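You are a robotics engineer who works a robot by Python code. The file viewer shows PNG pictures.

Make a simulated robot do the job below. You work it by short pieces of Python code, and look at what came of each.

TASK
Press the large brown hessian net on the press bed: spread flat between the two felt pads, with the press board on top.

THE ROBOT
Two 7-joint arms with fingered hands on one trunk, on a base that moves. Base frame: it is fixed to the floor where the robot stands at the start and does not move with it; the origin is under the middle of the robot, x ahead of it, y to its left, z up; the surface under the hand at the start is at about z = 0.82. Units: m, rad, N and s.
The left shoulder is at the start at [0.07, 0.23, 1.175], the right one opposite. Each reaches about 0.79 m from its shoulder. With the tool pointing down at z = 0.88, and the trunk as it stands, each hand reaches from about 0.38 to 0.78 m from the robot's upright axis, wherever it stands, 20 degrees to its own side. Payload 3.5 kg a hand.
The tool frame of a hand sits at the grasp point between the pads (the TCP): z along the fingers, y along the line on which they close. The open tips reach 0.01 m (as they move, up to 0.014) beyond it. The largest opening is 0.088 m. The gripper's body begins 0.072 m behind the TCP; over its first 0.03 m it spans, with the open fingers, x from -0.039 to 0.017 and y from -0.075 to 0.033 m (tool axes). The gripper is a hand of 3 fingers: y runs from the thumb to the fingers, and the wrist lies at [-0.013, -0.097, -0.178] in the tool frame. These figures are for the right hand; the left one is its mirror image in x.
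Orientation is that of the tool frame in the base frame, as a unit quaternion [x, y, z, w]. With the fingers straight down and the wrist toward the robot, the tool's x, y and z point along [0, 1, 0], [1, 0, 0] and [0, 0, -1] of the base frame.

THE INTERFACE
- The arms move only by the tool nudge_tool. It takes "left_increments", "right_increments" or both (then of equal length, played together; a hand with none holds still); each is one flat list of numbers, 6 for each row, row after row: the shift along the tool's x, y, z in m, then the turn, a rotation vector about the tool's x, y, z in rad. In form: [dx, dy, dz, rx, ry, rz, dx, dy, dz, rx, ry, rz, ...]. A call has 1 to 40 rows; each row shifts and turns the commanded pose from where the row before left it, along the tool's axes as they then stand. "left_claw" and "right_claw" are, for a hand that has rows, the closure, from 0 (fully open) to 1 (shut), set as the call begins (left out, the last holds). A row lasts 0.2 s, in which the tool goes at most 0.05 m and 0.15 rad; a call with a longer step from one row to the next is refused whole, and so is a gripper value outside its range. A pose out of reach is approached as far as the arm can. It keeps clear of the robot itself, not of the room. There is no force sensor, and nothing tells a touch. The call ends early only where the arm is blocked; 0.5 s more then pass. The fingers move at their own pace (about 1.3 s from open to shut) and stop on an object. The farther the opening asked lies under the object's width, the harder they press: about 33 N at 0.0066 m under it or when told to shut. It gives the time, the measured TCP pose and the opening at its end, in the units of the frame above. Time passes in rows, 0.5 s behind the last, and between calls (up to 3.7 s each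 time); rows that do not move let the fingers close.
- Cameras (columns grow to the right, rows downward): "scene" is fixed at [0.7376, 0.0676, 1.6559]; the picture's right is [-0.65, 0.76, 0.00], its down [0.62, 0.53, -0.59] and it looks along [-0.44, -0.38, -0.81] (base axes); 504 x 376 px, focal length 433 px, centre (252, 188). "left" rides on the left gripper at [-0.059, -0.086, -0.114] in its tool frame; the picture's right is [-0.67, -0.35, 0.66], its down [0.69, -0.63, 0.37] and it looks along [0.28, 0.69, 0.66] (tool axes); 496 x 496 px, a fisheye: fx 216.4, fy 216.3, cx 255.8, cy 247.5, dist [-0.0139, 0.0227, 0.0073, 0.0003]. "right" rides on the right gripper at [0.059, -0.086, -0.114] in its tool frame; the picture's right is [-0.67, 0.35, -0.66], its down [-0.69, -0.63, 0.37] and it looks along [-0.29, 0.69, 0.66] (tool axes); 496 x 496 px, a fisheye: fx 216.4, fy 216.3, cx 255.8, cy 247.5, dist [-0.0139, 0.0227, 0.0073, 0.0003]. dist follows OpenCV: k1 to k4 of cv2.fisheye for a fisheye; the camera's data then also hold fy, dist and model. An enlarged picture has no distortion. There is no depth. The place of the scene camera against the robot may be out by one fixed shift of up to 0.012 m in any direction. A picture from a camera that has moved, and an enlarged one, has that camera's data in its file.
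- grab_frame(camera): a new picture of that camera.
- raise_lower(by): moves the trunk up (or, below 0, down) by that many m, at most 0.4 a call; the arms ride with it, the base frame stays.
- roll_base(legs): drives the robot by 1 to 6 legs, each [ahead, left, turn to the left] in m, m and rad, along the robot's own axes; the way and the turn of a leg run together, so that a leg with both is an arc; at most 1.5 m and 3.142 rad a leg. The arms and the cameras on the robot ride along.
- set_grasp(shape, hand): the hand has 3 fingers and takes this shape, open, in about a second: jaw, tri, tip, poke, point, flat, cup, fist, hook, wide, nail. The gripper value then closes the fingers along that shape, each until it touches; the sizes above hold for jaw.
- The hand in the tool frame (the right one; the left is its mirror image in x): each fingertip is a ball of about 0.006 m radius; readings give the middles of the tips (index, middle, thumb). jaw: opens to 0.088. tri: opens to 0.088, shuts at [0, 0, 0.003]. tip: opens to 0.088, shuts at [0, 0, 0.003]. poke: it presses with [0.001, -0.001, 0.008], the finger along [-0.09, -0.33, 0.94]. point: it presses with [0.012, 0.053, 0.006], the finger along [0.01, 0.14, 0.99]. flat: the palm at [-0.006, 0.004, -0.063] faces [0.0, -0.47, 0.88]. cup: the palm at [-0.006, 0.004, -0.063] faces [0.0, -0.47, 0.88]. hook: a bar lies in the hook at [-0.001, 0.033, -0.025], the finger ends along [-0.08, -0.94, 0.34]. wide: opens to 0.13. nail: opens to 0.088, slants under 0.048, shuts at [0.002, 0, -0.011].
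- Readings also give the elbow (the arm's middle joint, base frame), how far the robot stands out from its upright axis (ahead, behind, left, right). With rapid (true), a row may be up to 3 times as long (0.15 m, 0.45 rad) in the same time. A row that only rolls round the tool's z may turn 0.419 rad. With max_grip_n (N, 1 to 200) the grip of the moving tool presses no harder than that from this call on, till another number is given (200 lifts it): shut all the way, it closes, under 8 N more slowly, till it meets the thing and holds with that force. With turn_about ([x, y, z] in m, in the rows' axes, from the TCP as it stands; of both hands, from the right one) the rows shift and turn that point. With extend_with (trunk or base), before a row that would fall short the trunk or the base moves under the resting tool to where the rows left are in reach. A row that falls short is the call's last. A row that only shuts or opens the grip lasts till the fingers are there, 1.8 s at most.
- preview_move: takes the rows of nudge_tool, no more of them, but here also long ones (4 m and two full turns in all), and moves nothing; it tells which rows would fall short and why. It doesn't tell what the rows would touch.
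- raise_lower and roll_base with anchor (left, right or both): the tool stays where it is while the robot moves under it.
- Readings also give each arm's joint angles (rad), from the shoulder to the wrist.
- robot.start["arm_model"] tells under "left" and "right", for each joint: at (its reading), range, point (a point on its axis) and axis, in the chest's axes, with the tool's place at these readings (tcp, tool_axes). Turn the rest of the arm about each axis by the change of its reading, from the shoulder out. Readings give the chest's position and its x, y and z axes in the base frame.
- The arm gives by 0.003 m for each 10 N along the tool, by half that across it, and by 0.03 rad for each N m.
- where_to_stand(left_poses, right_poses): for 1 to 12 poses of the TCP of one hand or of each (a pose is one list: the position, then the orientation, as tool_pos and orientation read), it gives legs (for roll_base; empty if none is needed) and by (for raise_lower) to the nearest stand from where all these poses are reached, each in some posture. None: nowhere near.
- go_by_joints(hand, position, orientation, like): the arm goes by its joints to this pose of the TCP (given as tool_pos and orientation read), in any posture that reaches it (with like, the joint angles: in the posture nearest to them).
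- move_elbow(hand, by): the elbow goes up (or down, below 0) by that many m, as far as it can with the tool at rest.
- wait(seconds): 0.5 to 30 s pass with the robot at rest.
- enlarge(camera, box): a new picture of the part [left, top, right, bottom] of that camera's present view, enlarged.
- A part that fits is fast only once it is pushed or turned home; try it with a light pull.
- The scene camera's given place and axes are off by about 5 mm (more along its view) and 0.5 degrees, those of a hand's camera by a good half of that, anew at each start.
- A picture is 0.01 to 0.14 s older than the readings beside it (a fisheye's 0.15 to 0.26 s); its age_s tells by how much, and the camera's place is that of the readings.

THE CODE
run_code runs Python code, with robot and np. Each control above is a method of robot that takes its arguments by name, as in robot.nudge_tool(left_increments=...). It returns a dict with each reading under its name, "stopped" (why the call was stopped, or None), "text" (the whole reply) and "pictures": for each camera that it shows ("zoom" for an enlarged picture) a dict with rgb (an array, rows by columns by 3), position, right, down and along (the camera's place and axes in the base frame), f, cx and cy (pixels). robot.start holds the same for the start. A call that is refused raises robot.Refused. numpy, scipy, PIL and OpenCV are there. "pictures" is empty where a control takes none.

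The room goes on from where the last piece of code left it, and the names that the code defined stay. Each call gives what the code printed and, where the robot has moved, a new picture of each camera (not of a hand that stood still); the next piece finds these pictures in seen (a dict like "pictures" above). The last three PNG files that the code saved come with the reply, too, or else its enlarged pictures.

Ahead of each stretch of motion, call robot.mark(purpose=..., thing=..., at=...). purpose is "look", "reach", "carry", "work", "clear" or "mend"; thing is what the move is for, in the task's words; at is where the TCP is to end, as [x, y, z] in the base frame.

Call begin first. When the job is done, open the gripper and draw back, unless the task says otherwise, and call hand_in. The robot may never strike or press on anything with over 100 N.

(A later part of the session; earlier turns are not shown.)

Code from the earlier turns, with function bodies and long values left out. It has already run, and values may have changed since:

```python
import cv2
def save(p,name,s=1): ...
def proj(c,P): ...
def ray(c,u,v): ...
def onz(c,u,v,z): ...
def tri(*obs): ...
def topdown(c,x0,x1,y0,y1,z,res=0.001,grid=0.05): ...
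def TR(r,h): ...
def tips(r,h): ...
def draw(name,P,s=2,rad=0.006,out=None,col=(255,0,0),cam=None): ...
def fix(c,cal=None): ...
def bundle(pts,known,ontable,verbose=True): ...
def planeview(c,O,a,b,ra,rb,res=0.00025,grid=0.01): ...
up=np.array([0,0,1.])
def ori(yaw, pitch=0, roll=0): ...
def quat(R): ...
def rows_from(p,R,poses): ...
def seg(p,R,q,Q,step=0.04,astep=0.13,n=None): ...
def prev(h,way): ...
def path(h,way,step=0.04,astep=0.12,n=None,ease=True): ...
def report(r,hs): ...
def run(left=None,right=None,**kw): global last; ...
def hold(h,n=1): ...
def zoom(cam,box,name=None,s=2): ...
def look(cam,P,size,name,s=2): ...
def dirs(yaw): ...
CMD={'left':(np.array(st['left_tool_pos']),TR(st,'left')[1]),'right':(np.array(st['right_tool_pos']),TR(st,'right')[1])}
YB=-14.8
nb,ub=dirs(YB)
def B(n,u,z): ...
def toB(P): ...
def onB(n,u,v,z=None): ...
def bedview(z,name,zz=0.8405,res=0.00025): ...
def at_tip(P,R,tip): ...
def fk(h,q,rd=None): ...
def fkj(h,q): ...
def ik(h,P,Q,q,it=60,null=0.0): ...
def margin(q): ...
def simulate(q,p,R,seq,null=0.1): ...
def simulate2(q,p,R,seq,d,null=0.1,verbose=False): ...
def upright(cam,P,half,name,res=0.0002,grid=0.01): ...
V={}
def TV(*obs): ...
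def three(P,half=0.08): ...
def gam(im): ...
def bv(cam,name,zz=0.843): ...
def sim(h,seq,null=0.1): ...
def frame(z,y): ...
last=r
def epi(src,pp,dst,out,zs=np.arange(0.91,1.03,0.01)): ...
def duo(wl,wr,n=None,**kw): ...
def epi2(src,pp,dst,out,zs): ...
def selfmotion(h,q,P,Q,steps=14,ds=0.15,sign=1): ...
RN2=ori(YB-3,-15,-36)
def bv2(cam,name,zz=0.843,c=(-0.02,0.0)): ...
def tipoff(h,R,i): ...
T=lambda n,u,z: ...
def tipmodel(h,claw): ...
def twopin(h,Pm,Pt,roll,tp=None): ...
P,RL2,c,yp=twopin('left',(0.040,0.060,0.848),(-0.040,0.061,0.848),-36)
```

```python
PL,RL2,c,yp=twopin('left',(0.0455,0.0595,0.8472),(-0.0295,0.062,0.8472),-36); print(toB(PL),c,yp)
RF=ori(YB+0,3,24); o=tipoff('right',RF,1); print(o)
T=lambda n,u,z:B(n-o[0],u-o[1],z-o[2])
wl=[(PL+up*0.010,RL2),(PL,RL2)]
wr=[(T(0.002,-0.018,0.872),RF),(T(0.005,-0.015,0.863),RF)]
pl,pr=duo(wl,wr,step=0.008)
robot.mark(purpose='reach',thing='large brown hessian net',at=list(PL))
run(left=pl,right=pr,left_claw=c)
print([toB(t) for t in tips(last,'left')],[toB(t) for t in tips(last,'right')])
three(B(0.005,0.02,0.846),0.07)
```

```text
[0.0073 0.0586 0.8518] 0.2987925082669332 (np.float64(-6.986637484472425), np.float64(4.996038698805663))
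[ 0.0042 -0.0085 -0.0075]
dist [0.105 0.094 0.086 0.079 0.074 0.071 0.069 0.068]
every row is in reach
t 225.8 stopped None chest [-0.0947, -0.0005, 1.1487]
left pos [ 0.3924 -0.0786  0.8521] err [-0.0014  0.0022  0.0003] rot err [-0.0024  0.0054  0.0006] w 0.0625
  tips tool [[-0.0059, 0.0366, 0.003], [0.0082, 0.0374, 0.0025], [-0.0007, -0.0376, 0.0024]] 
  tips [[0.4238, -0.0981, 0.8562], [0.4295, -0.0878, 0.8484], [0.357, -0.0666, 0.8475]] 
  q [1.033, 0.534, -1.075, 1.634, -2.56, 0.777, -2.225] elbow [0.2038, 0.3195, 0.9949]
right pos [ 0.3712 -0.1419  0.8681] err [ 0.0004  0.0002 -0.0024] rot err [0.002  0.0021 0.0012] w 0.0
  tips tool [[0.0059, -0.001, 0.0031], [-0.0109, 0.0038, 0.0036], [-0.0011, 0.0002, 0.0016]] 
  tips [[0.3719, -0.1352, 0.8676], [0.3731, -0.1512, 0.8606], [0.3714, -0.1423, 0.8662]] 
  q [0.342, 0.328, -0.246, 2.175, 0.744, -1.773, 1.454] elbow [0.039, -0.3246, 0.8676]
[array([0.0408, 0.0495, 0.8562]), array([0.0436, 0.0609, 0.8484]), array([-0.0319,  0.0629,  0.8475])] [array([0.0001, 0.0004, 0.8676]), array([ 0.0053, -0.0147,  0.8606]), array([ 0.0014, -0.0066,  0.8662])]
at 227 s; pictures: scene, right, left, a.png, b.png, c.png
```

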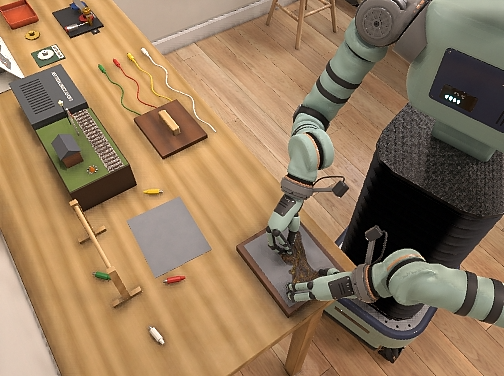

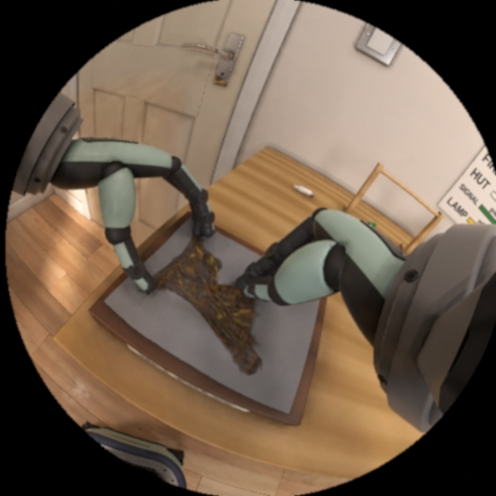

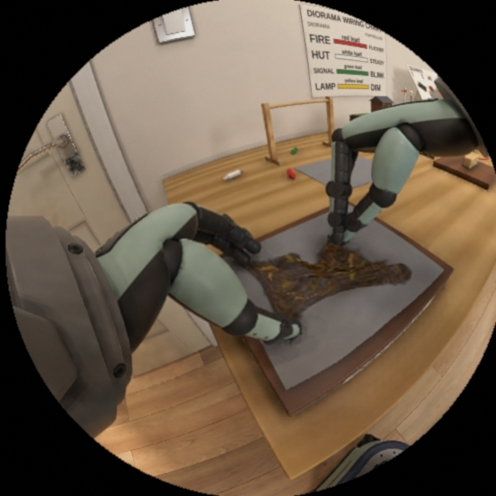

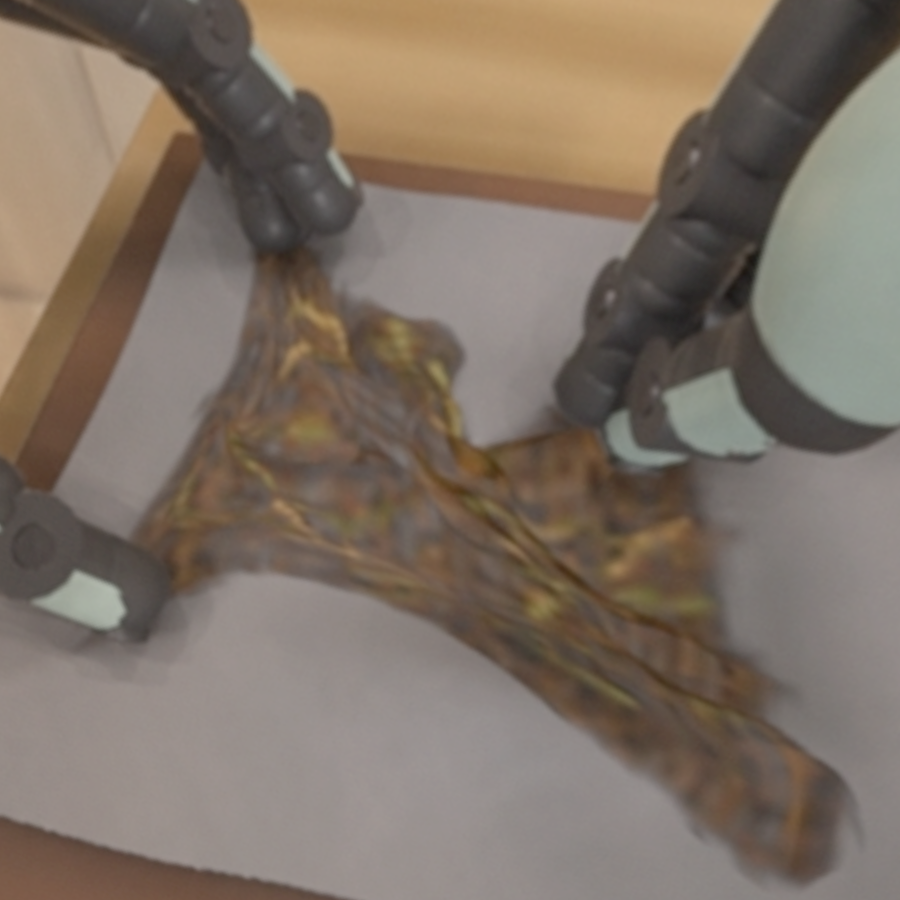

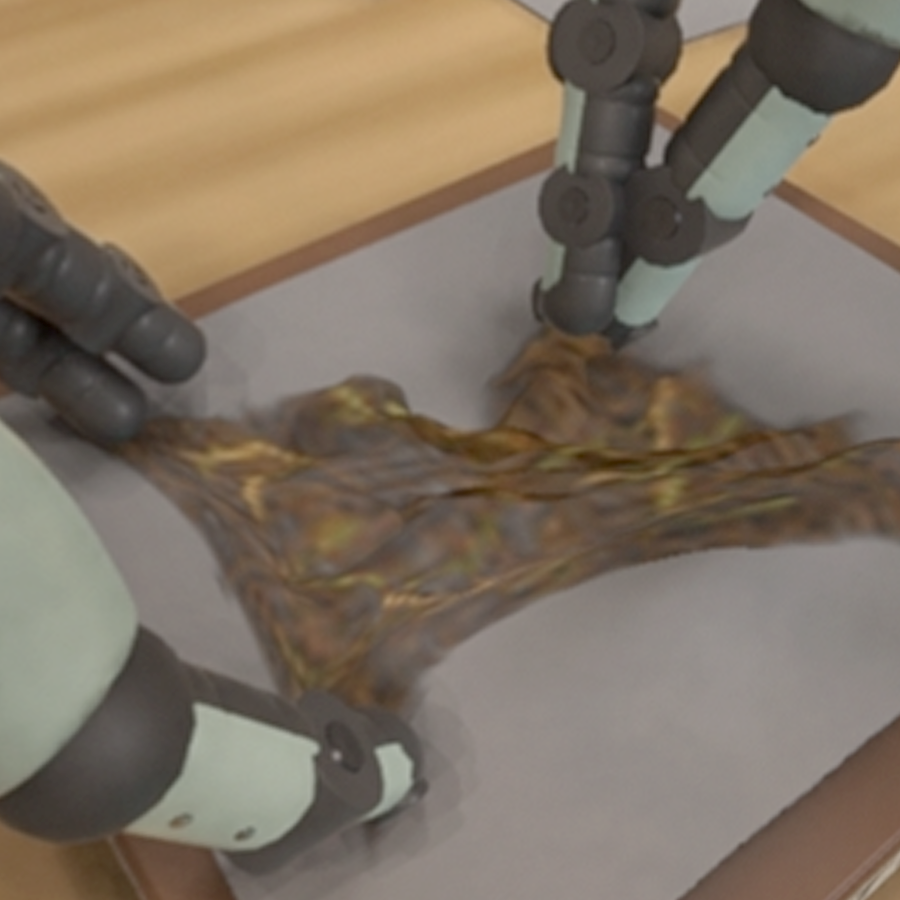

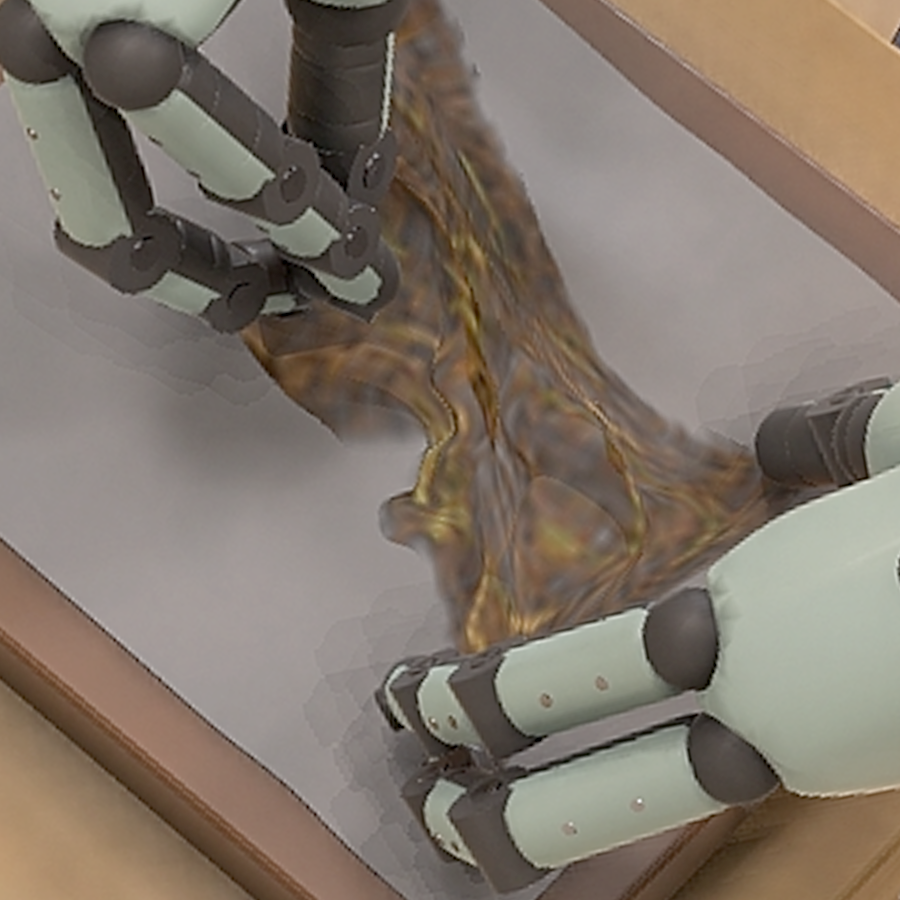

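```python
o=tipoff('right',RF,1); print(o)
robot.mark(purpose='work',thing='large brown hessian net',at=list(T(0.047,-0.055,0.848)))
p1=[(T(0.007,-0.0145,0.857),RF),(T(0.0105,-0.015,0.852),RF),(T(0.0135,-0.016,0.8482),RF)]
p2=[(T(0.0135+0.0335*s,-0.016-0.036*s,0.8478),RF) for s in np.linspace(0,1,9)[1:]]
run(right=p1+p2,left=[(PL-up*0.0008,RL2)])
print([toB(t) for t in tips(last,'left')],[toB(t) for t in tips(last,'right')])
bv2('scene','s'); bv2('left','l'); bv2('right','r')
```

```text
[ 0.0042 -0.0085 -0.0075]
t 230.1 stopped None chest [-0.095, -0.0007, 1.1486]
left pos [ 0.3923 -0.0788  0.8521] err [-0.0015  0.002   0.0011] rot err [-0.0062 -0.0071  0.002 ] w 0.0403
  tips tool [[-0.0049, 0.0252, 0.0026], [0.0076, 0.0283, 0.003], [-0.001, -0.0254, 0.0019]] 
  tips [[0.4135, -0.0931, 0.8553], [0.4207, -0.0854, 0.8479], [0.3682, -0.0713, 0.8487]] 
  q [1.025, 0.534, -1.072, 1.639, -2.578, 0.77, -2.218] elbow [0.2045, 0.3262, 0.9942]
right pos [ 0.4029 -0.1892  0.8561] err [ 0.0009 -0.0006  0.0008] rot err [0.0047 0.0017 0.0013] w 0.0
  tips tool [[0.004, -0.001, 0.0027], [-0.0092, 0.0029, 0.005], [-0.0033, 0.001, 0.0012]] 
  tips [[0.4032, -0.1844, 0.8552], [0.4045, -0.1962, 0.8479], [0.4033, -0.1919, 0.8537]] 
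  q [0.356, 0.428, -0.159, 2.049, 0.817, -1.611, 1.326] elbow [0.0456, -0.3526, 0.8818]
[array([0.0296, 0.0517, 0.8553]), array([0.0345, 0.0611, 0.8479]), array([-0.0199,  0.0613,  0.8487])] [array([ 0.0429, -0.0391,  0.8552]), array([ 0.0472, -0.0502,  0.8479]), array([ 0.045 , -0.0464,  0.8537])]
at 231 s; pictures: scene, right, left, s.png, l.png, r.png
```

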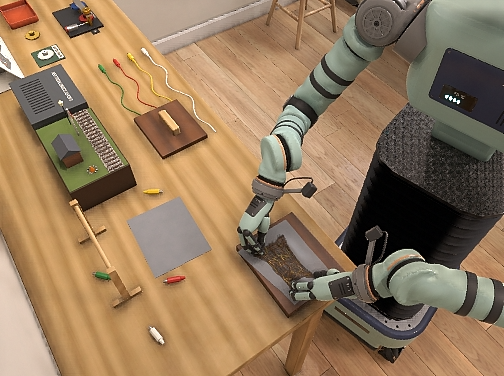

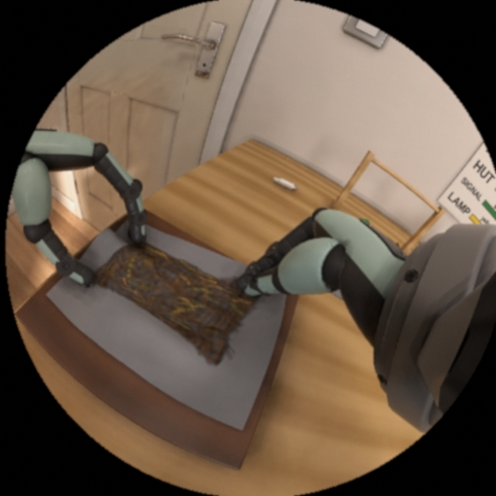

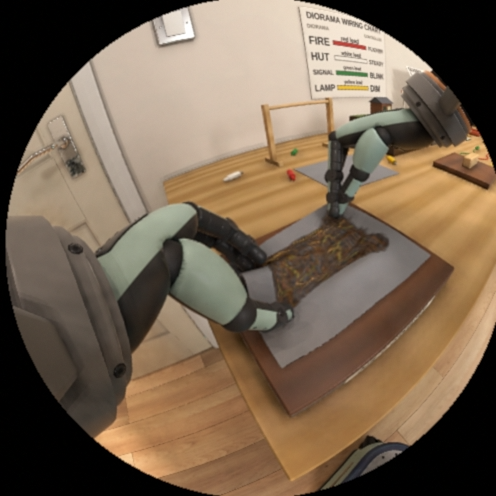

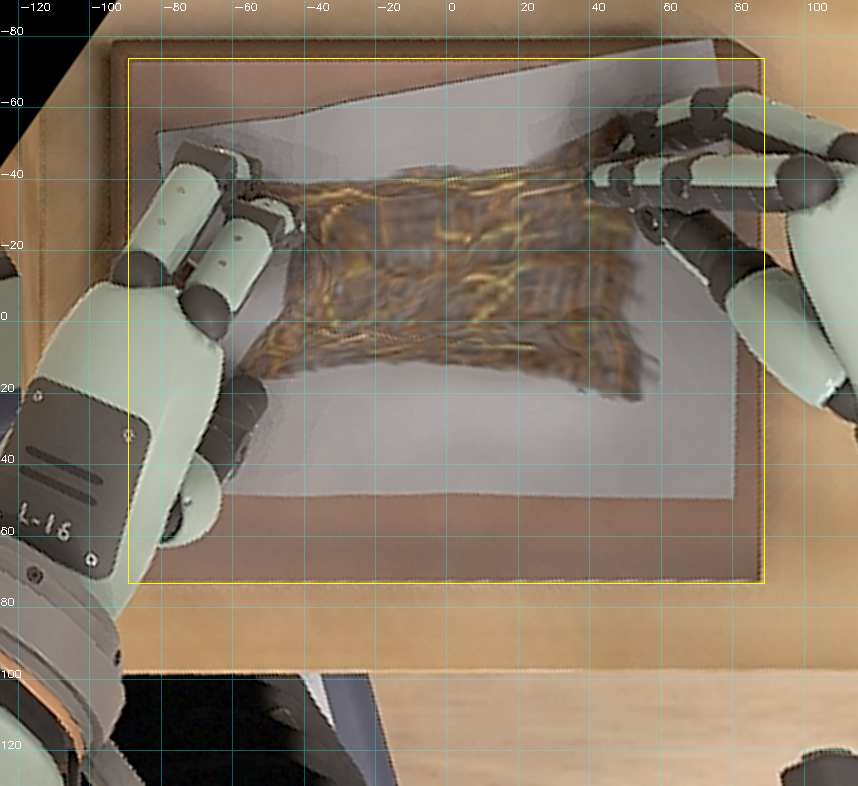

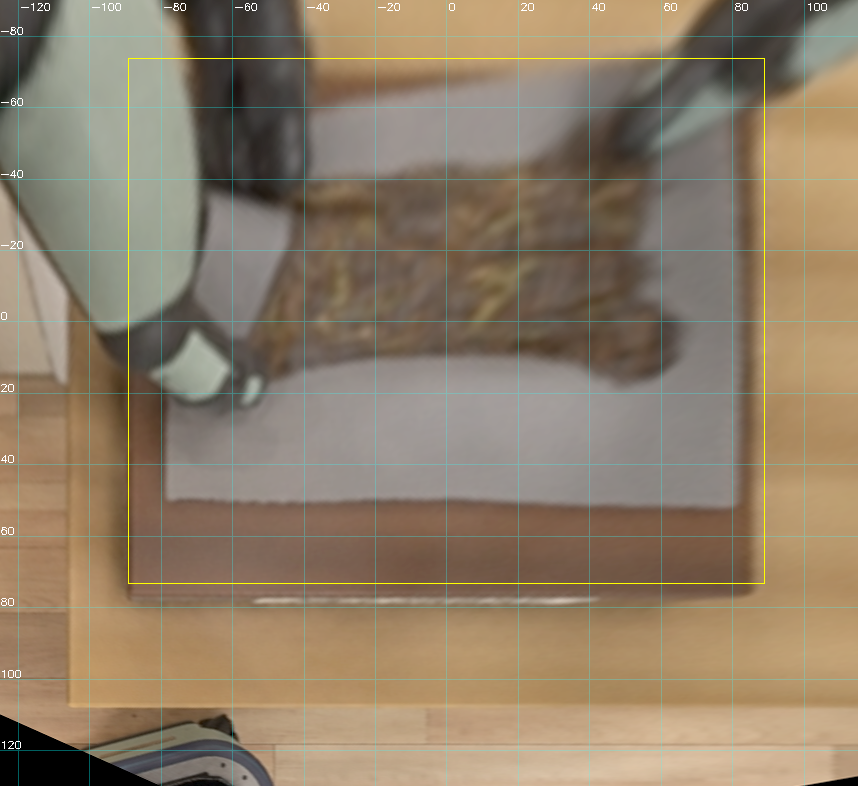

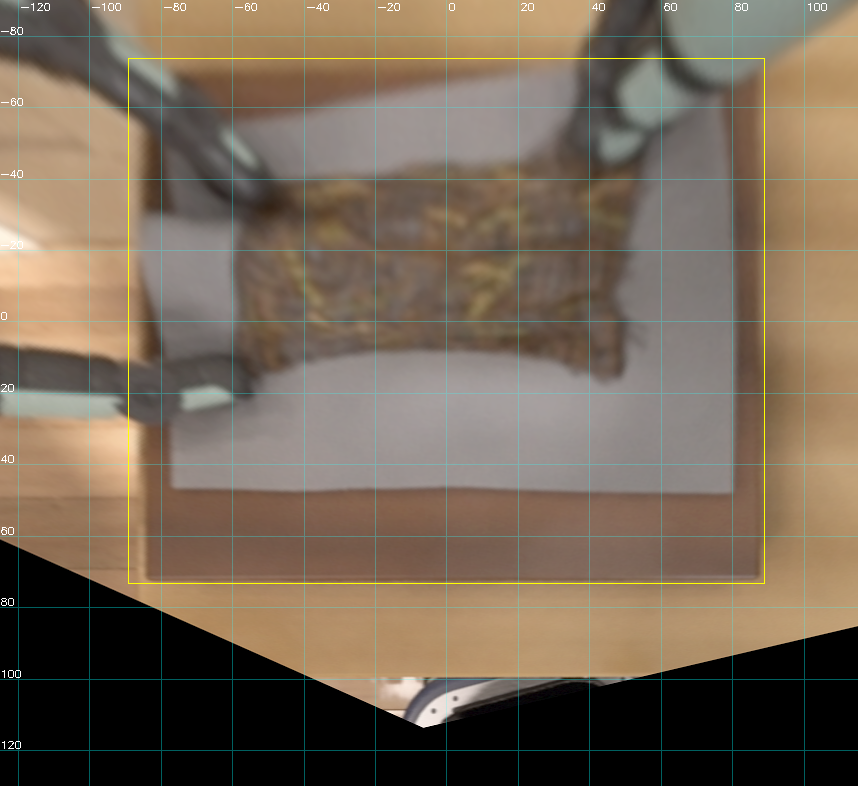

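```python
r=robot.grab_frame(camera='right'); print(r['text'][:900])
three(B(0.008,0.055,0.85),0.06)
```

```text
taken
at 235 s; pictures: a.png, b.png, c.png
```

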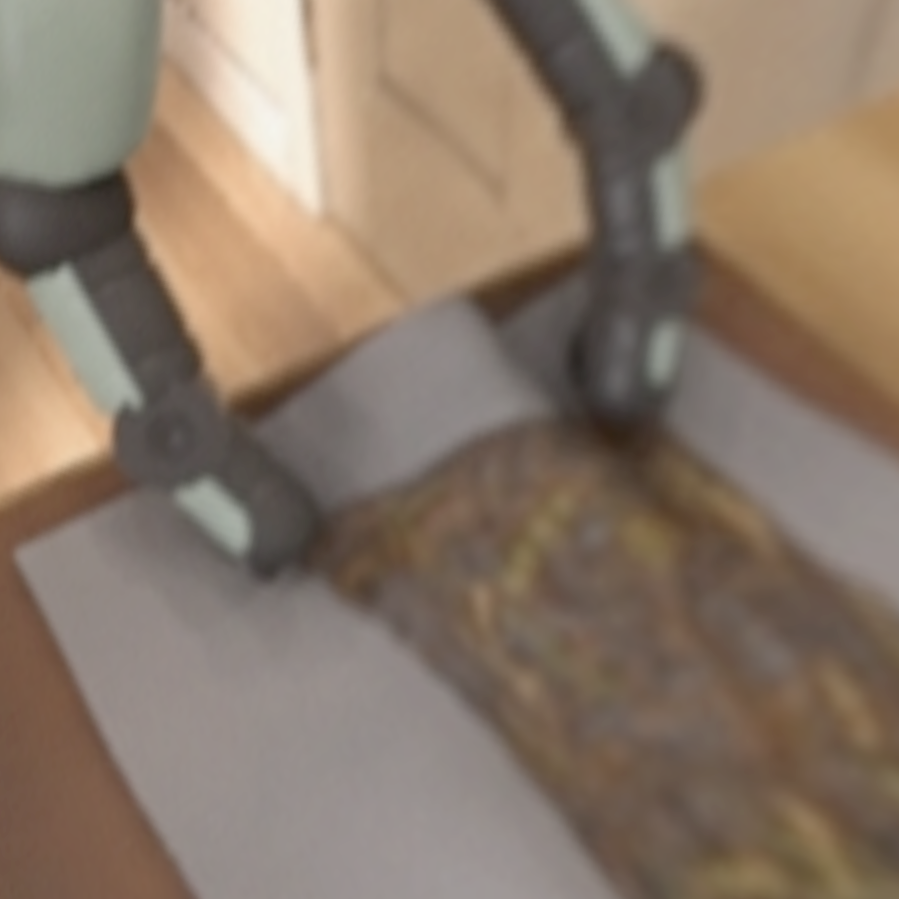

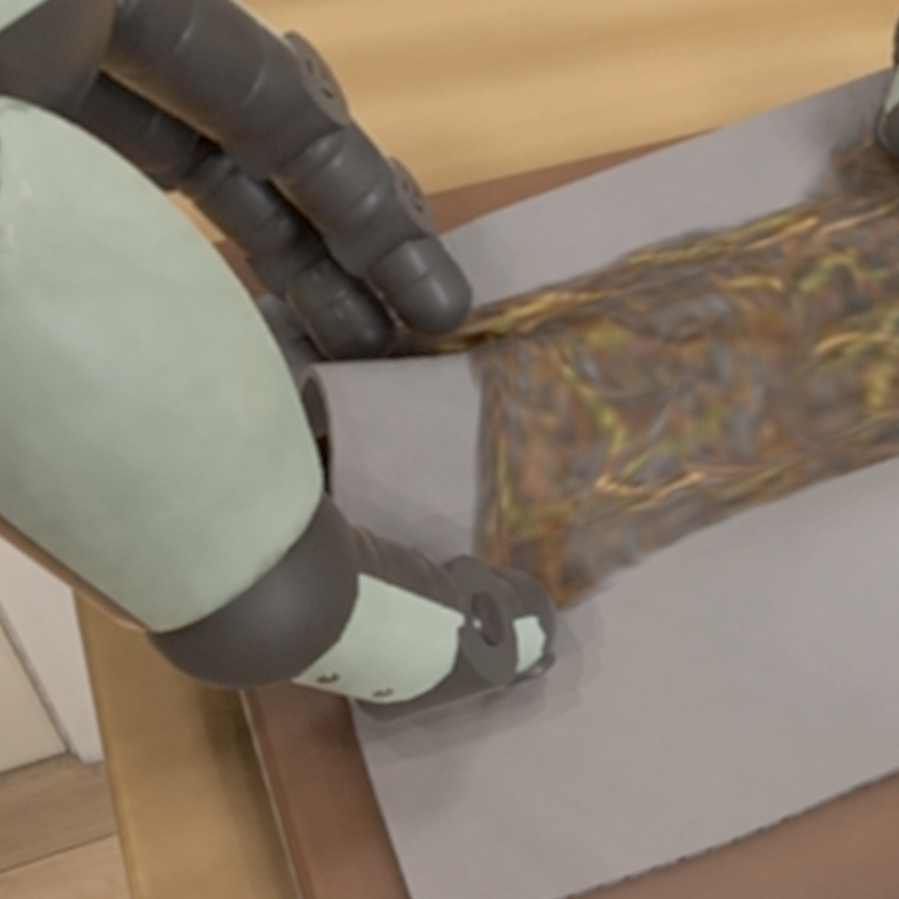

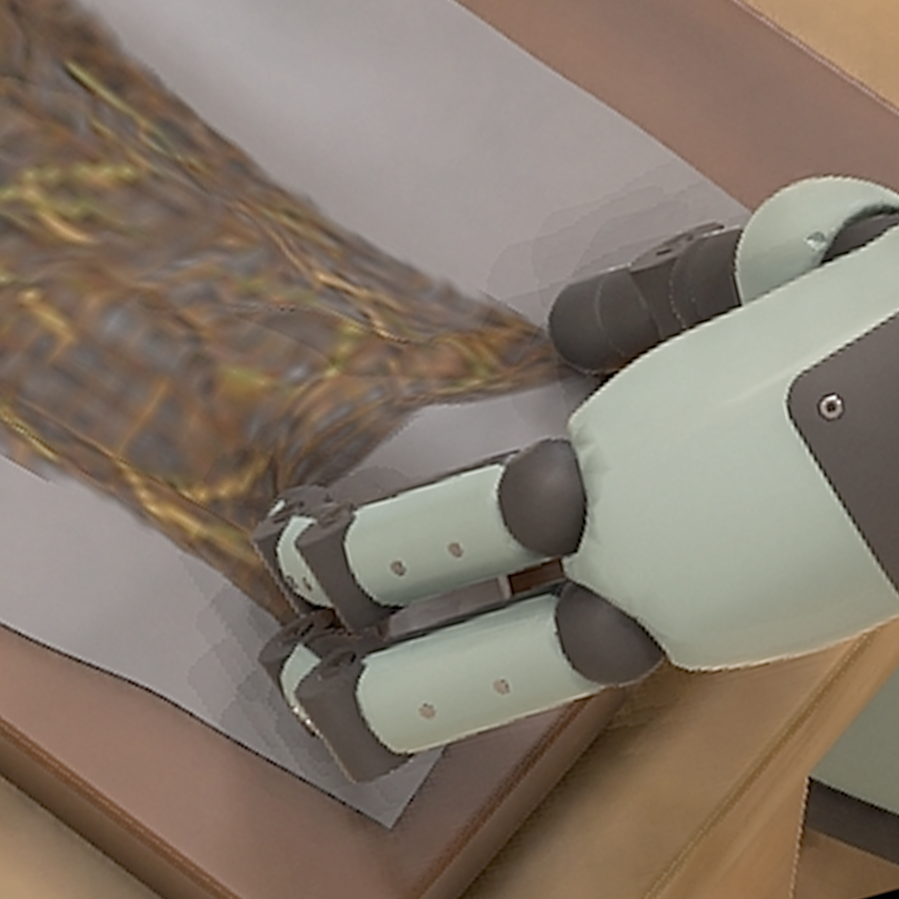

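```python
robot.mark(purpose='mend',thing='felt pad',at=list(PL))
run(left=hold('left',5),left_claw=0.24,max_grip_n=1)
print([toB(t) for t in tips(last,'left')],[toB(t) for t in tips(last,'right')])
bv2('scene','s'); bv2('left','l'); upright('right',B(0.005,0.04,0.85),0.07,'a',res=0.00016)
```

```text
t 236.8 stopped None chest [-0.0949, -0.0005, 1.1486]
left pos [ 0.3923 -0.0793  0.8522] err [-0.0015  0.0015  0.0012] rot err [-0.0025  0.0031  0.0031] w 0.0701
  tips tool [[-0.0045, 0.0388, 0.0041], [0.009, 0.041, 0.0031], [-0.0029, -0.0399, 0.0032]] 
  tips [[0.4261, -0.0992, 0.8549], [0.4329, -0.0895, 0.8479], [0.3538, -0.0686, 0.8479]] 
  q [1.03, 0.536, -1.073, 1.637, -2.566, 0.775, -2.222] elbow [0.2016, 0.3232, 0.9923]
[array([0.0432, 0.0491, 0.8549]), array([0.0474, 0.0602, 0.8479]), array([-0.0344,  0.0602,  0.8479])] [array([ 0.0427, -0.0392,  0.8552]), array([ 0.047 , -0.0503,  0.8479]), array([ 0.0448, -0.0464,  0.8537])]
at 238 s; pictures: scene, left, s.png, l.png, a.png
```

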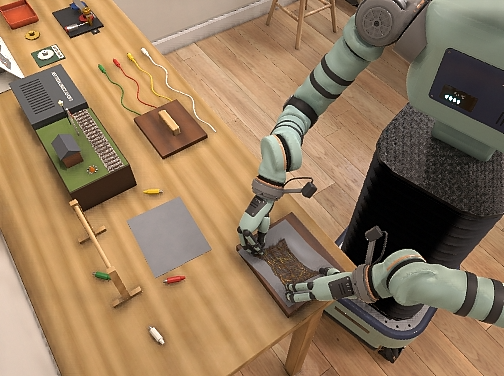

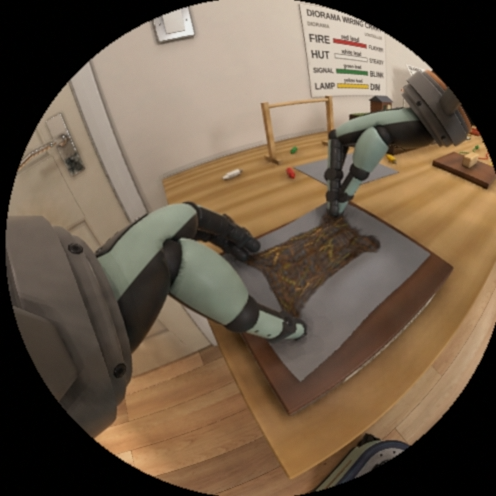

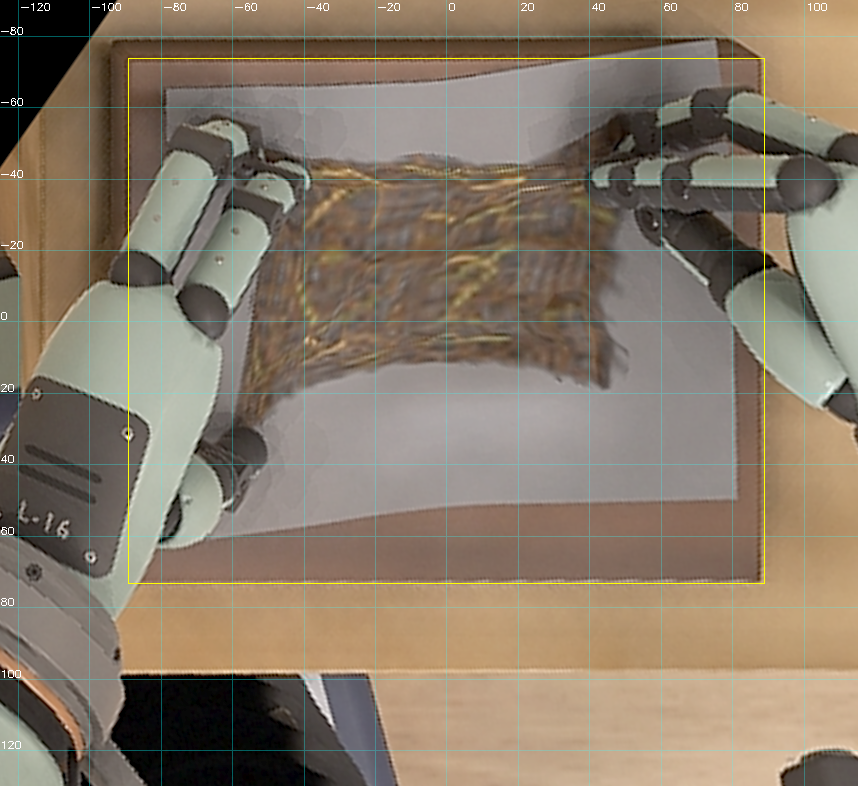

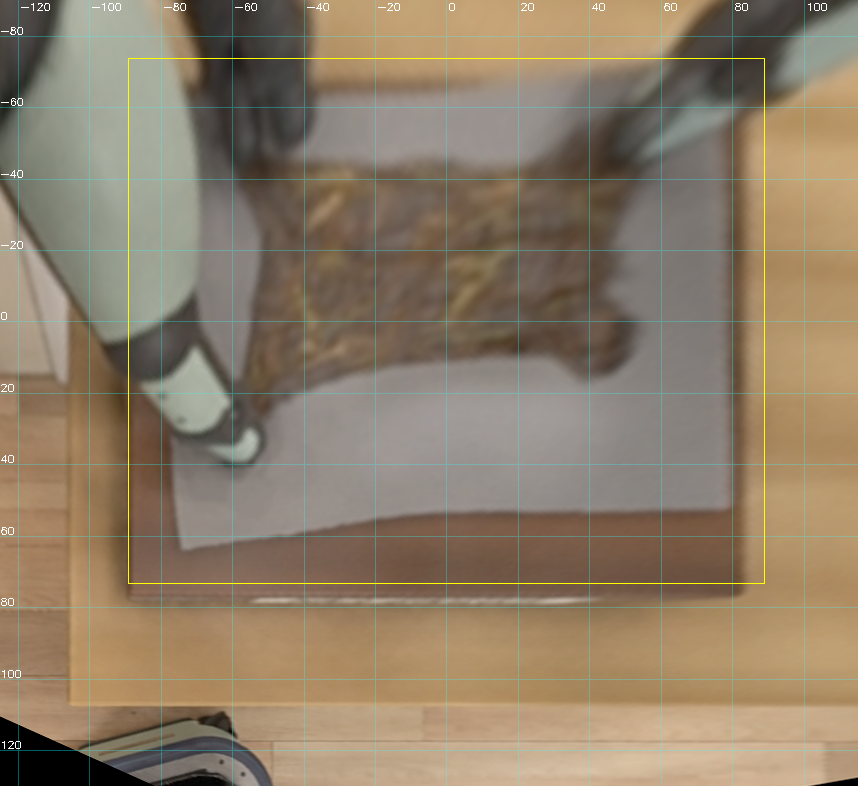

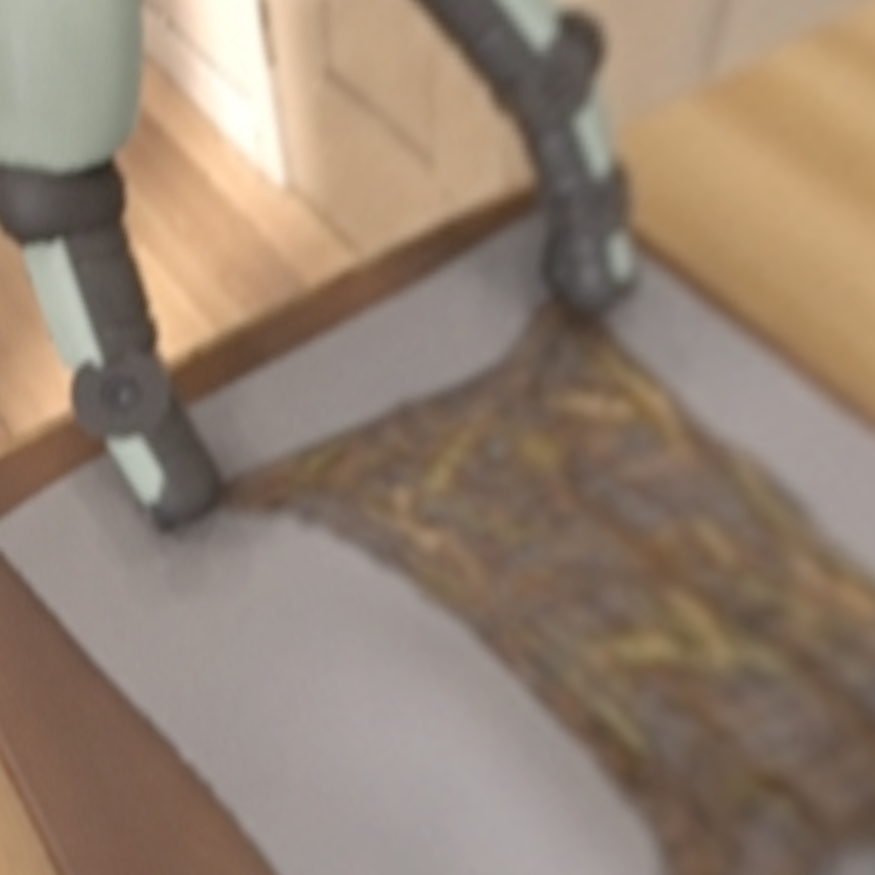

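```python
robot.mark(purpose='reach',thing='large brown hessian net',at=list(B(-0.02,-0.055,0.885)))
r0=toB(CMD['right'][0])
w=[(B(r0[0],r0[1],0.866),RF),(B(0.025,-0.055,0.882),RF),(B(-0.015,-0.062,0.887),RF)]
run(right=path('right',w,step=0.02))
print([toB(t) for t in tips(last,'left')],[toB(t) for t in tips(last,'right')])
bv2('scene','s'); bv2('left','l'); bv2('right','r')
```

```text
t 239.8 stopped None chest [-0.0948, -0.0008, 1.1486]
right pos [ 0.3412 -0.1921  0.8845] err [-0.0002 -0.0004 -0.0025] rot err [0.0001 0.0006 0.0024] w 0.0
  tips tool [[0.0045, -0.0011, 0.0016], [-0.0091, 0.0038, 0.004], [-0.0028, -0.0002, 0.0028]] 
  tips [[0.3413, -0.1872, 0.8848], [0.3435, -0.1996, 0.8774], [0.3408, -0.1935, 0.8808]] 
  q [0.243, 0.443, -0.124, 2.316, 0.908, -1.81, 1.449] elbow [0.01, -0.359, 0.8757]
[array([0.0434, 0.0492, 0.8548]), array([0.0476, 0.0602, 0.8478]), array([-0.0342,  0.0602,  0.8478])] [array([-0.0162, -0.0577,  0.8848]), array([-0.0109, -0.0691,  0.8774]), array([-0.0151, -0.0638,  0.8808])]
at 241 s; pictures: scene, right, s.png, l.png, r.png
```

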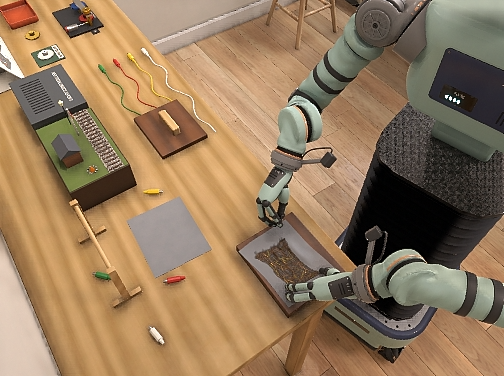

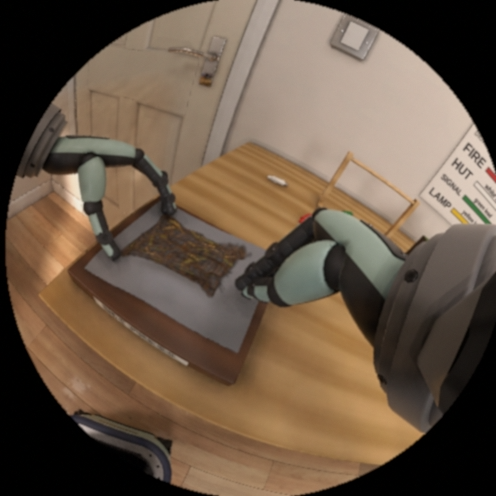

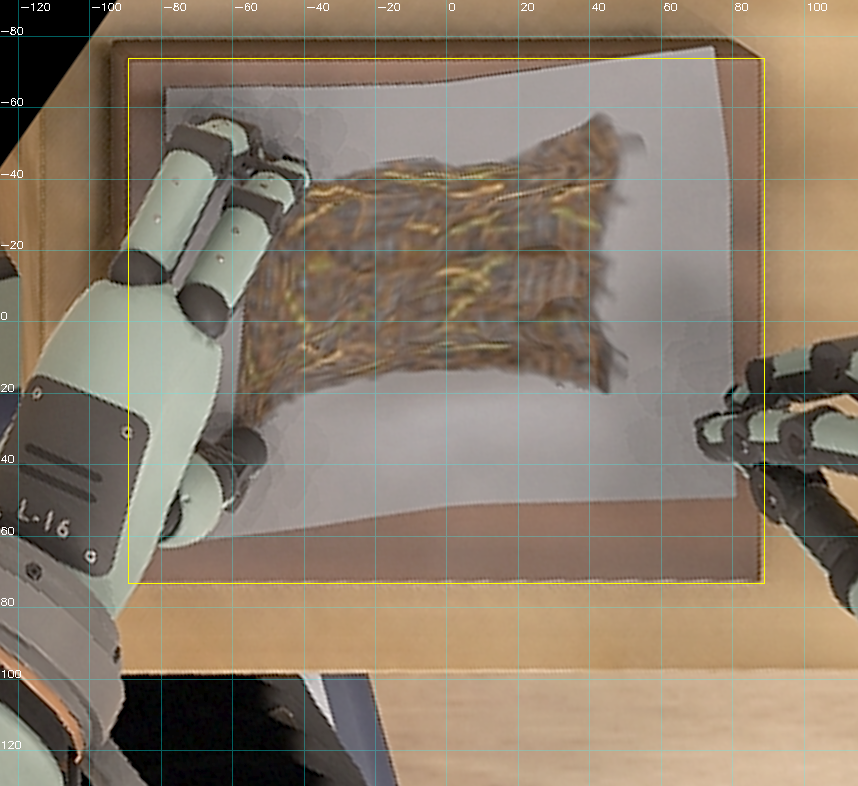

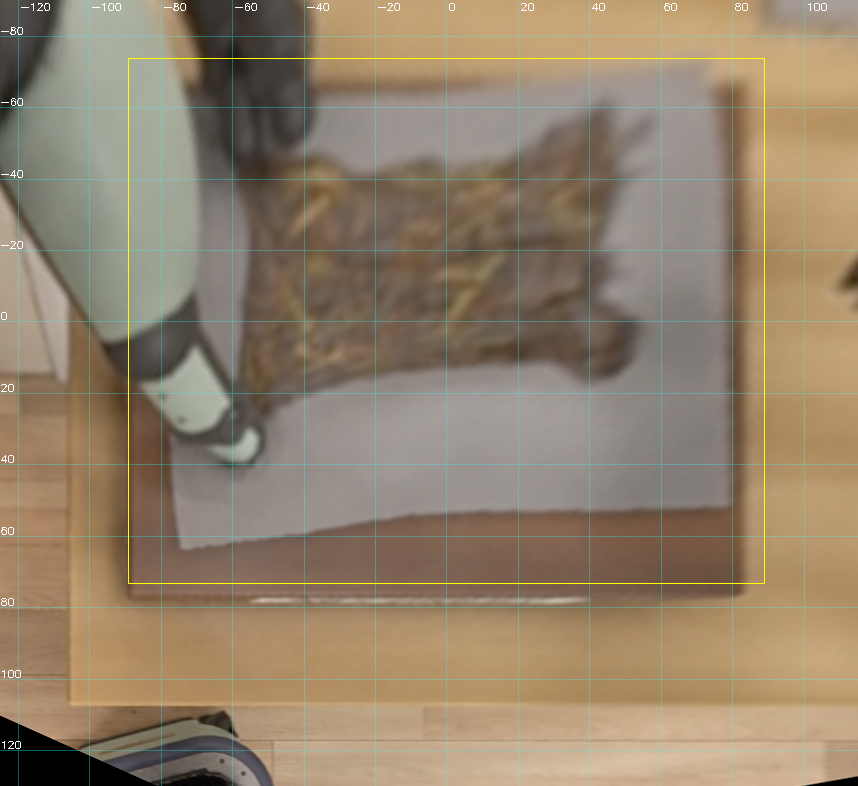

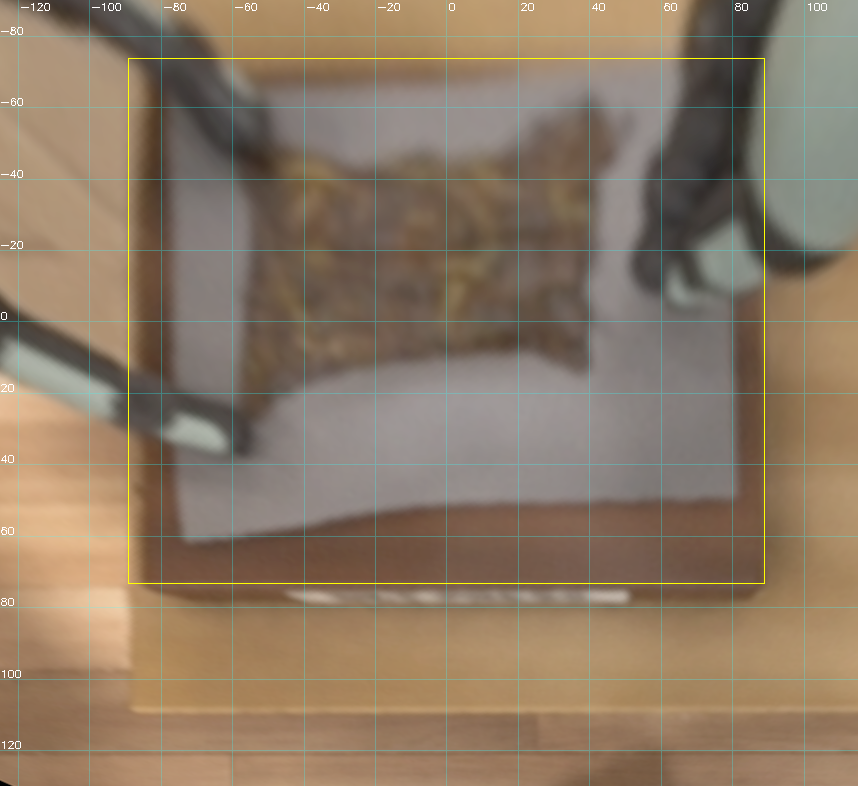

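```python
upright('right',B(-0.028,0.056,0.846),0.025,'a2',res=0.00008); upright('scene',B(-0.028,0.056,0.846),0.025,'c2',res=0.00008)
save(np.hstack([V['a2']['rgb'],V['c2']['rgb']]),'cmp.png')
three(B(-0.01,-0.04,0.85),0.03)
ims=[cv2.resize(V[k]['rgb'],(900,900)) for k in 'abc']
save(np.hstack([V['a2']['rgb'],V['c2']['rgb']]),'cmp.png'); save(np.hstack(ims[:2]),'ab.png'); save(ims[2],'c.png')
```

```text
at 246 s; pictures: cmp.png, ab.png, c.png
```

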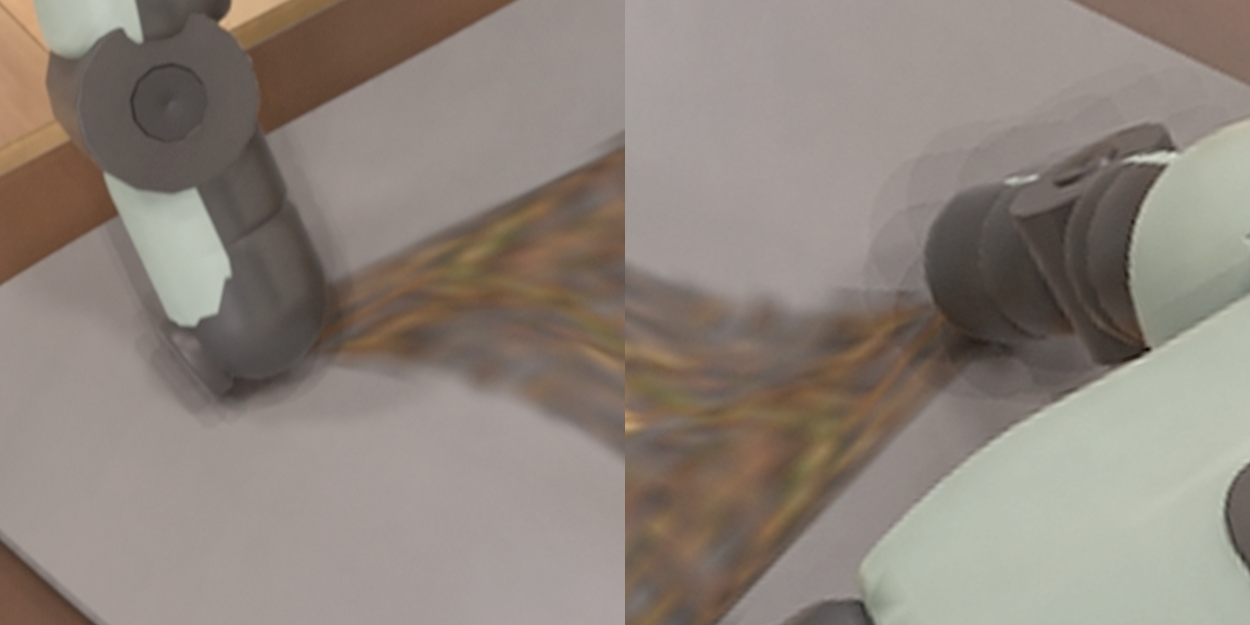

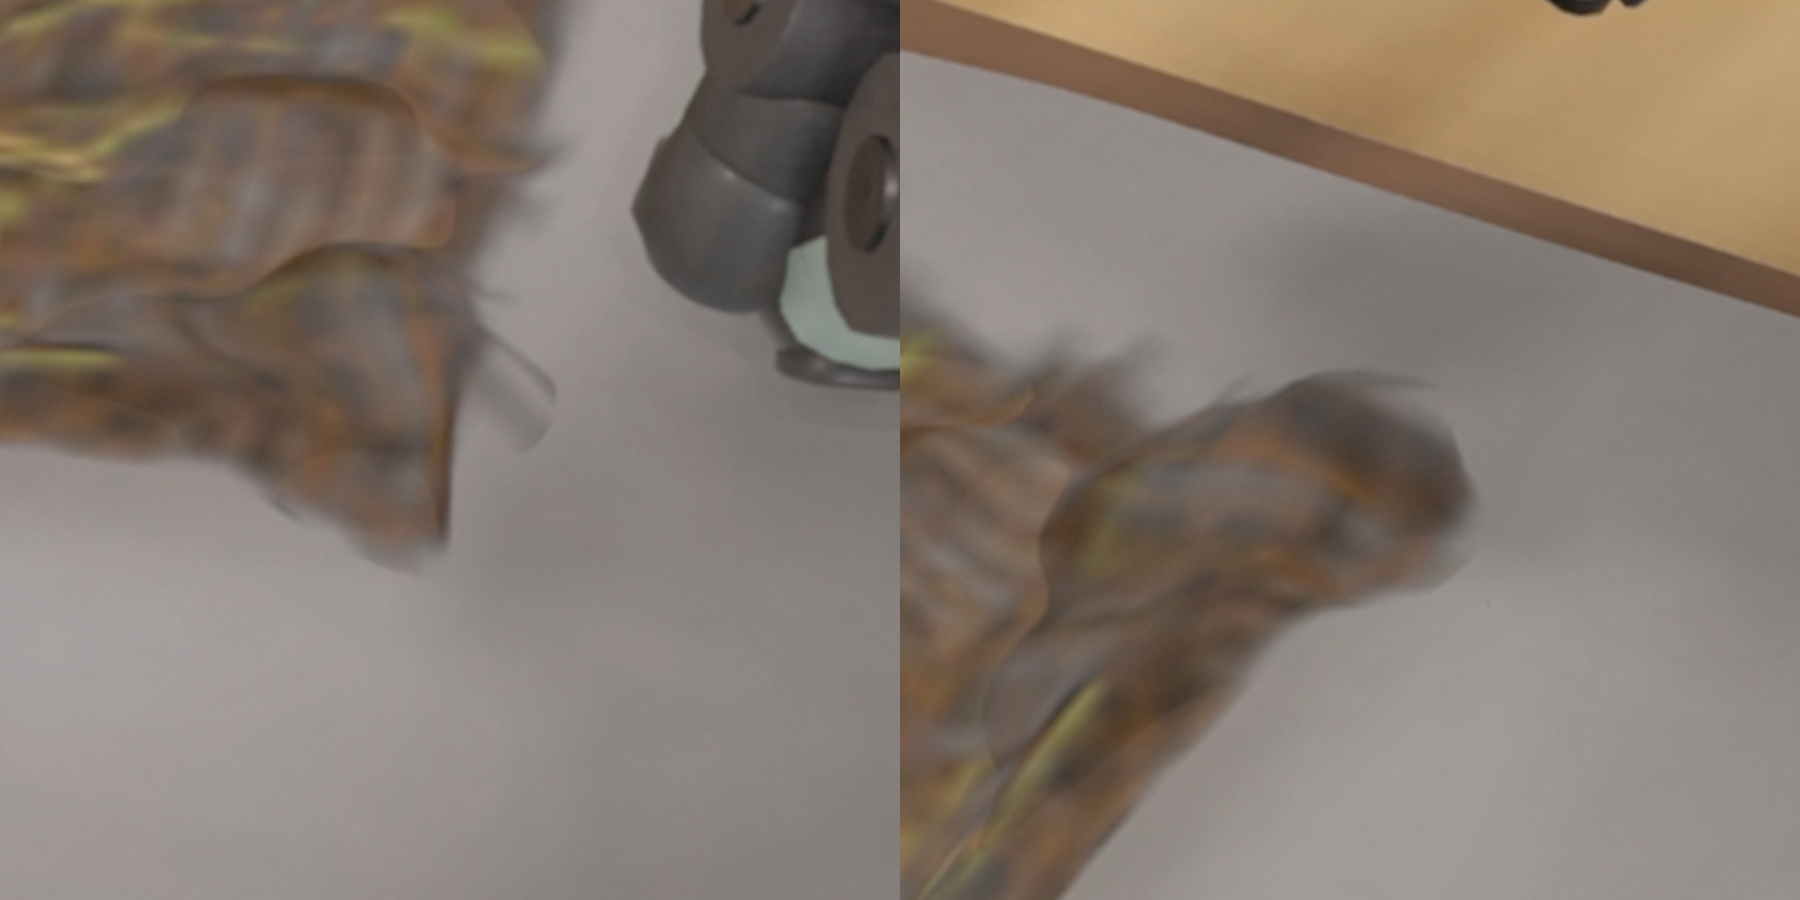

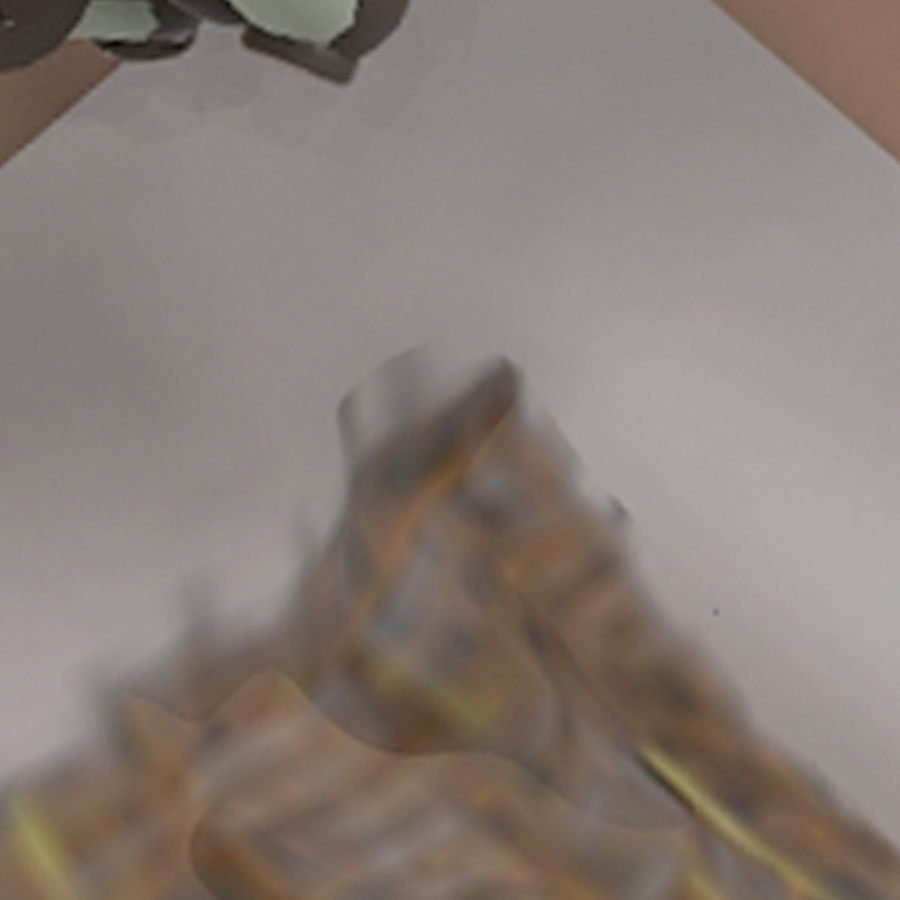

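```python
print('corner',TV(('a',442,545),('b',575,490),('c',510,360)))
print('fringe',TV(('a',553,400),('b',470,372),('c',342,410)),TV(('a',525,450),('b',535,385),('c',425,347)))
print('green',TV(('a',300,285),('b',205,530),('c',440,705)))
print('edge',TV(('a',295,518),('c',622,512)))
print('orange',TV(('a',430,330),('b',350,440),('c',380,570)))
print('ridge top',TV(('a',420,120),('c',272,672)))
print(last['right_fingertips'])
```

```text
corner (array([-0.018 , -0.0414,  0.8498]), [0.001, 0.001, 0.0009])
fringe (array([-0.0067, -0.0466,  0.8513]), [0.0007, 0.0009, 0.0003]) (array([-0.0127, -0.0453,  0.8538]), [0.0009, 0.0009, 0.0])
green (array([ 0.0025, -0.0275,  0.8473]), [0.001, 0.0011, 0.0002])
edge (array([-0.0158, -0.03  ,  0.8478]), [0.0005, 0.0005])
orange (array([-0.0015, -0.0375,  0.8493]), [0.0012, 0.0018, 0.001])
ridge top (array([ 0.0123, -0.034 ,  0.8559]), [0.0006, 0.0006])
[[0.0045, -0.0011, 0.0016], [-0.0091, 0.0038, 0.004], [-0.0028, -0.0002, 0.0028]]
at 246 s; pictures: none, as the robot has not moved
```

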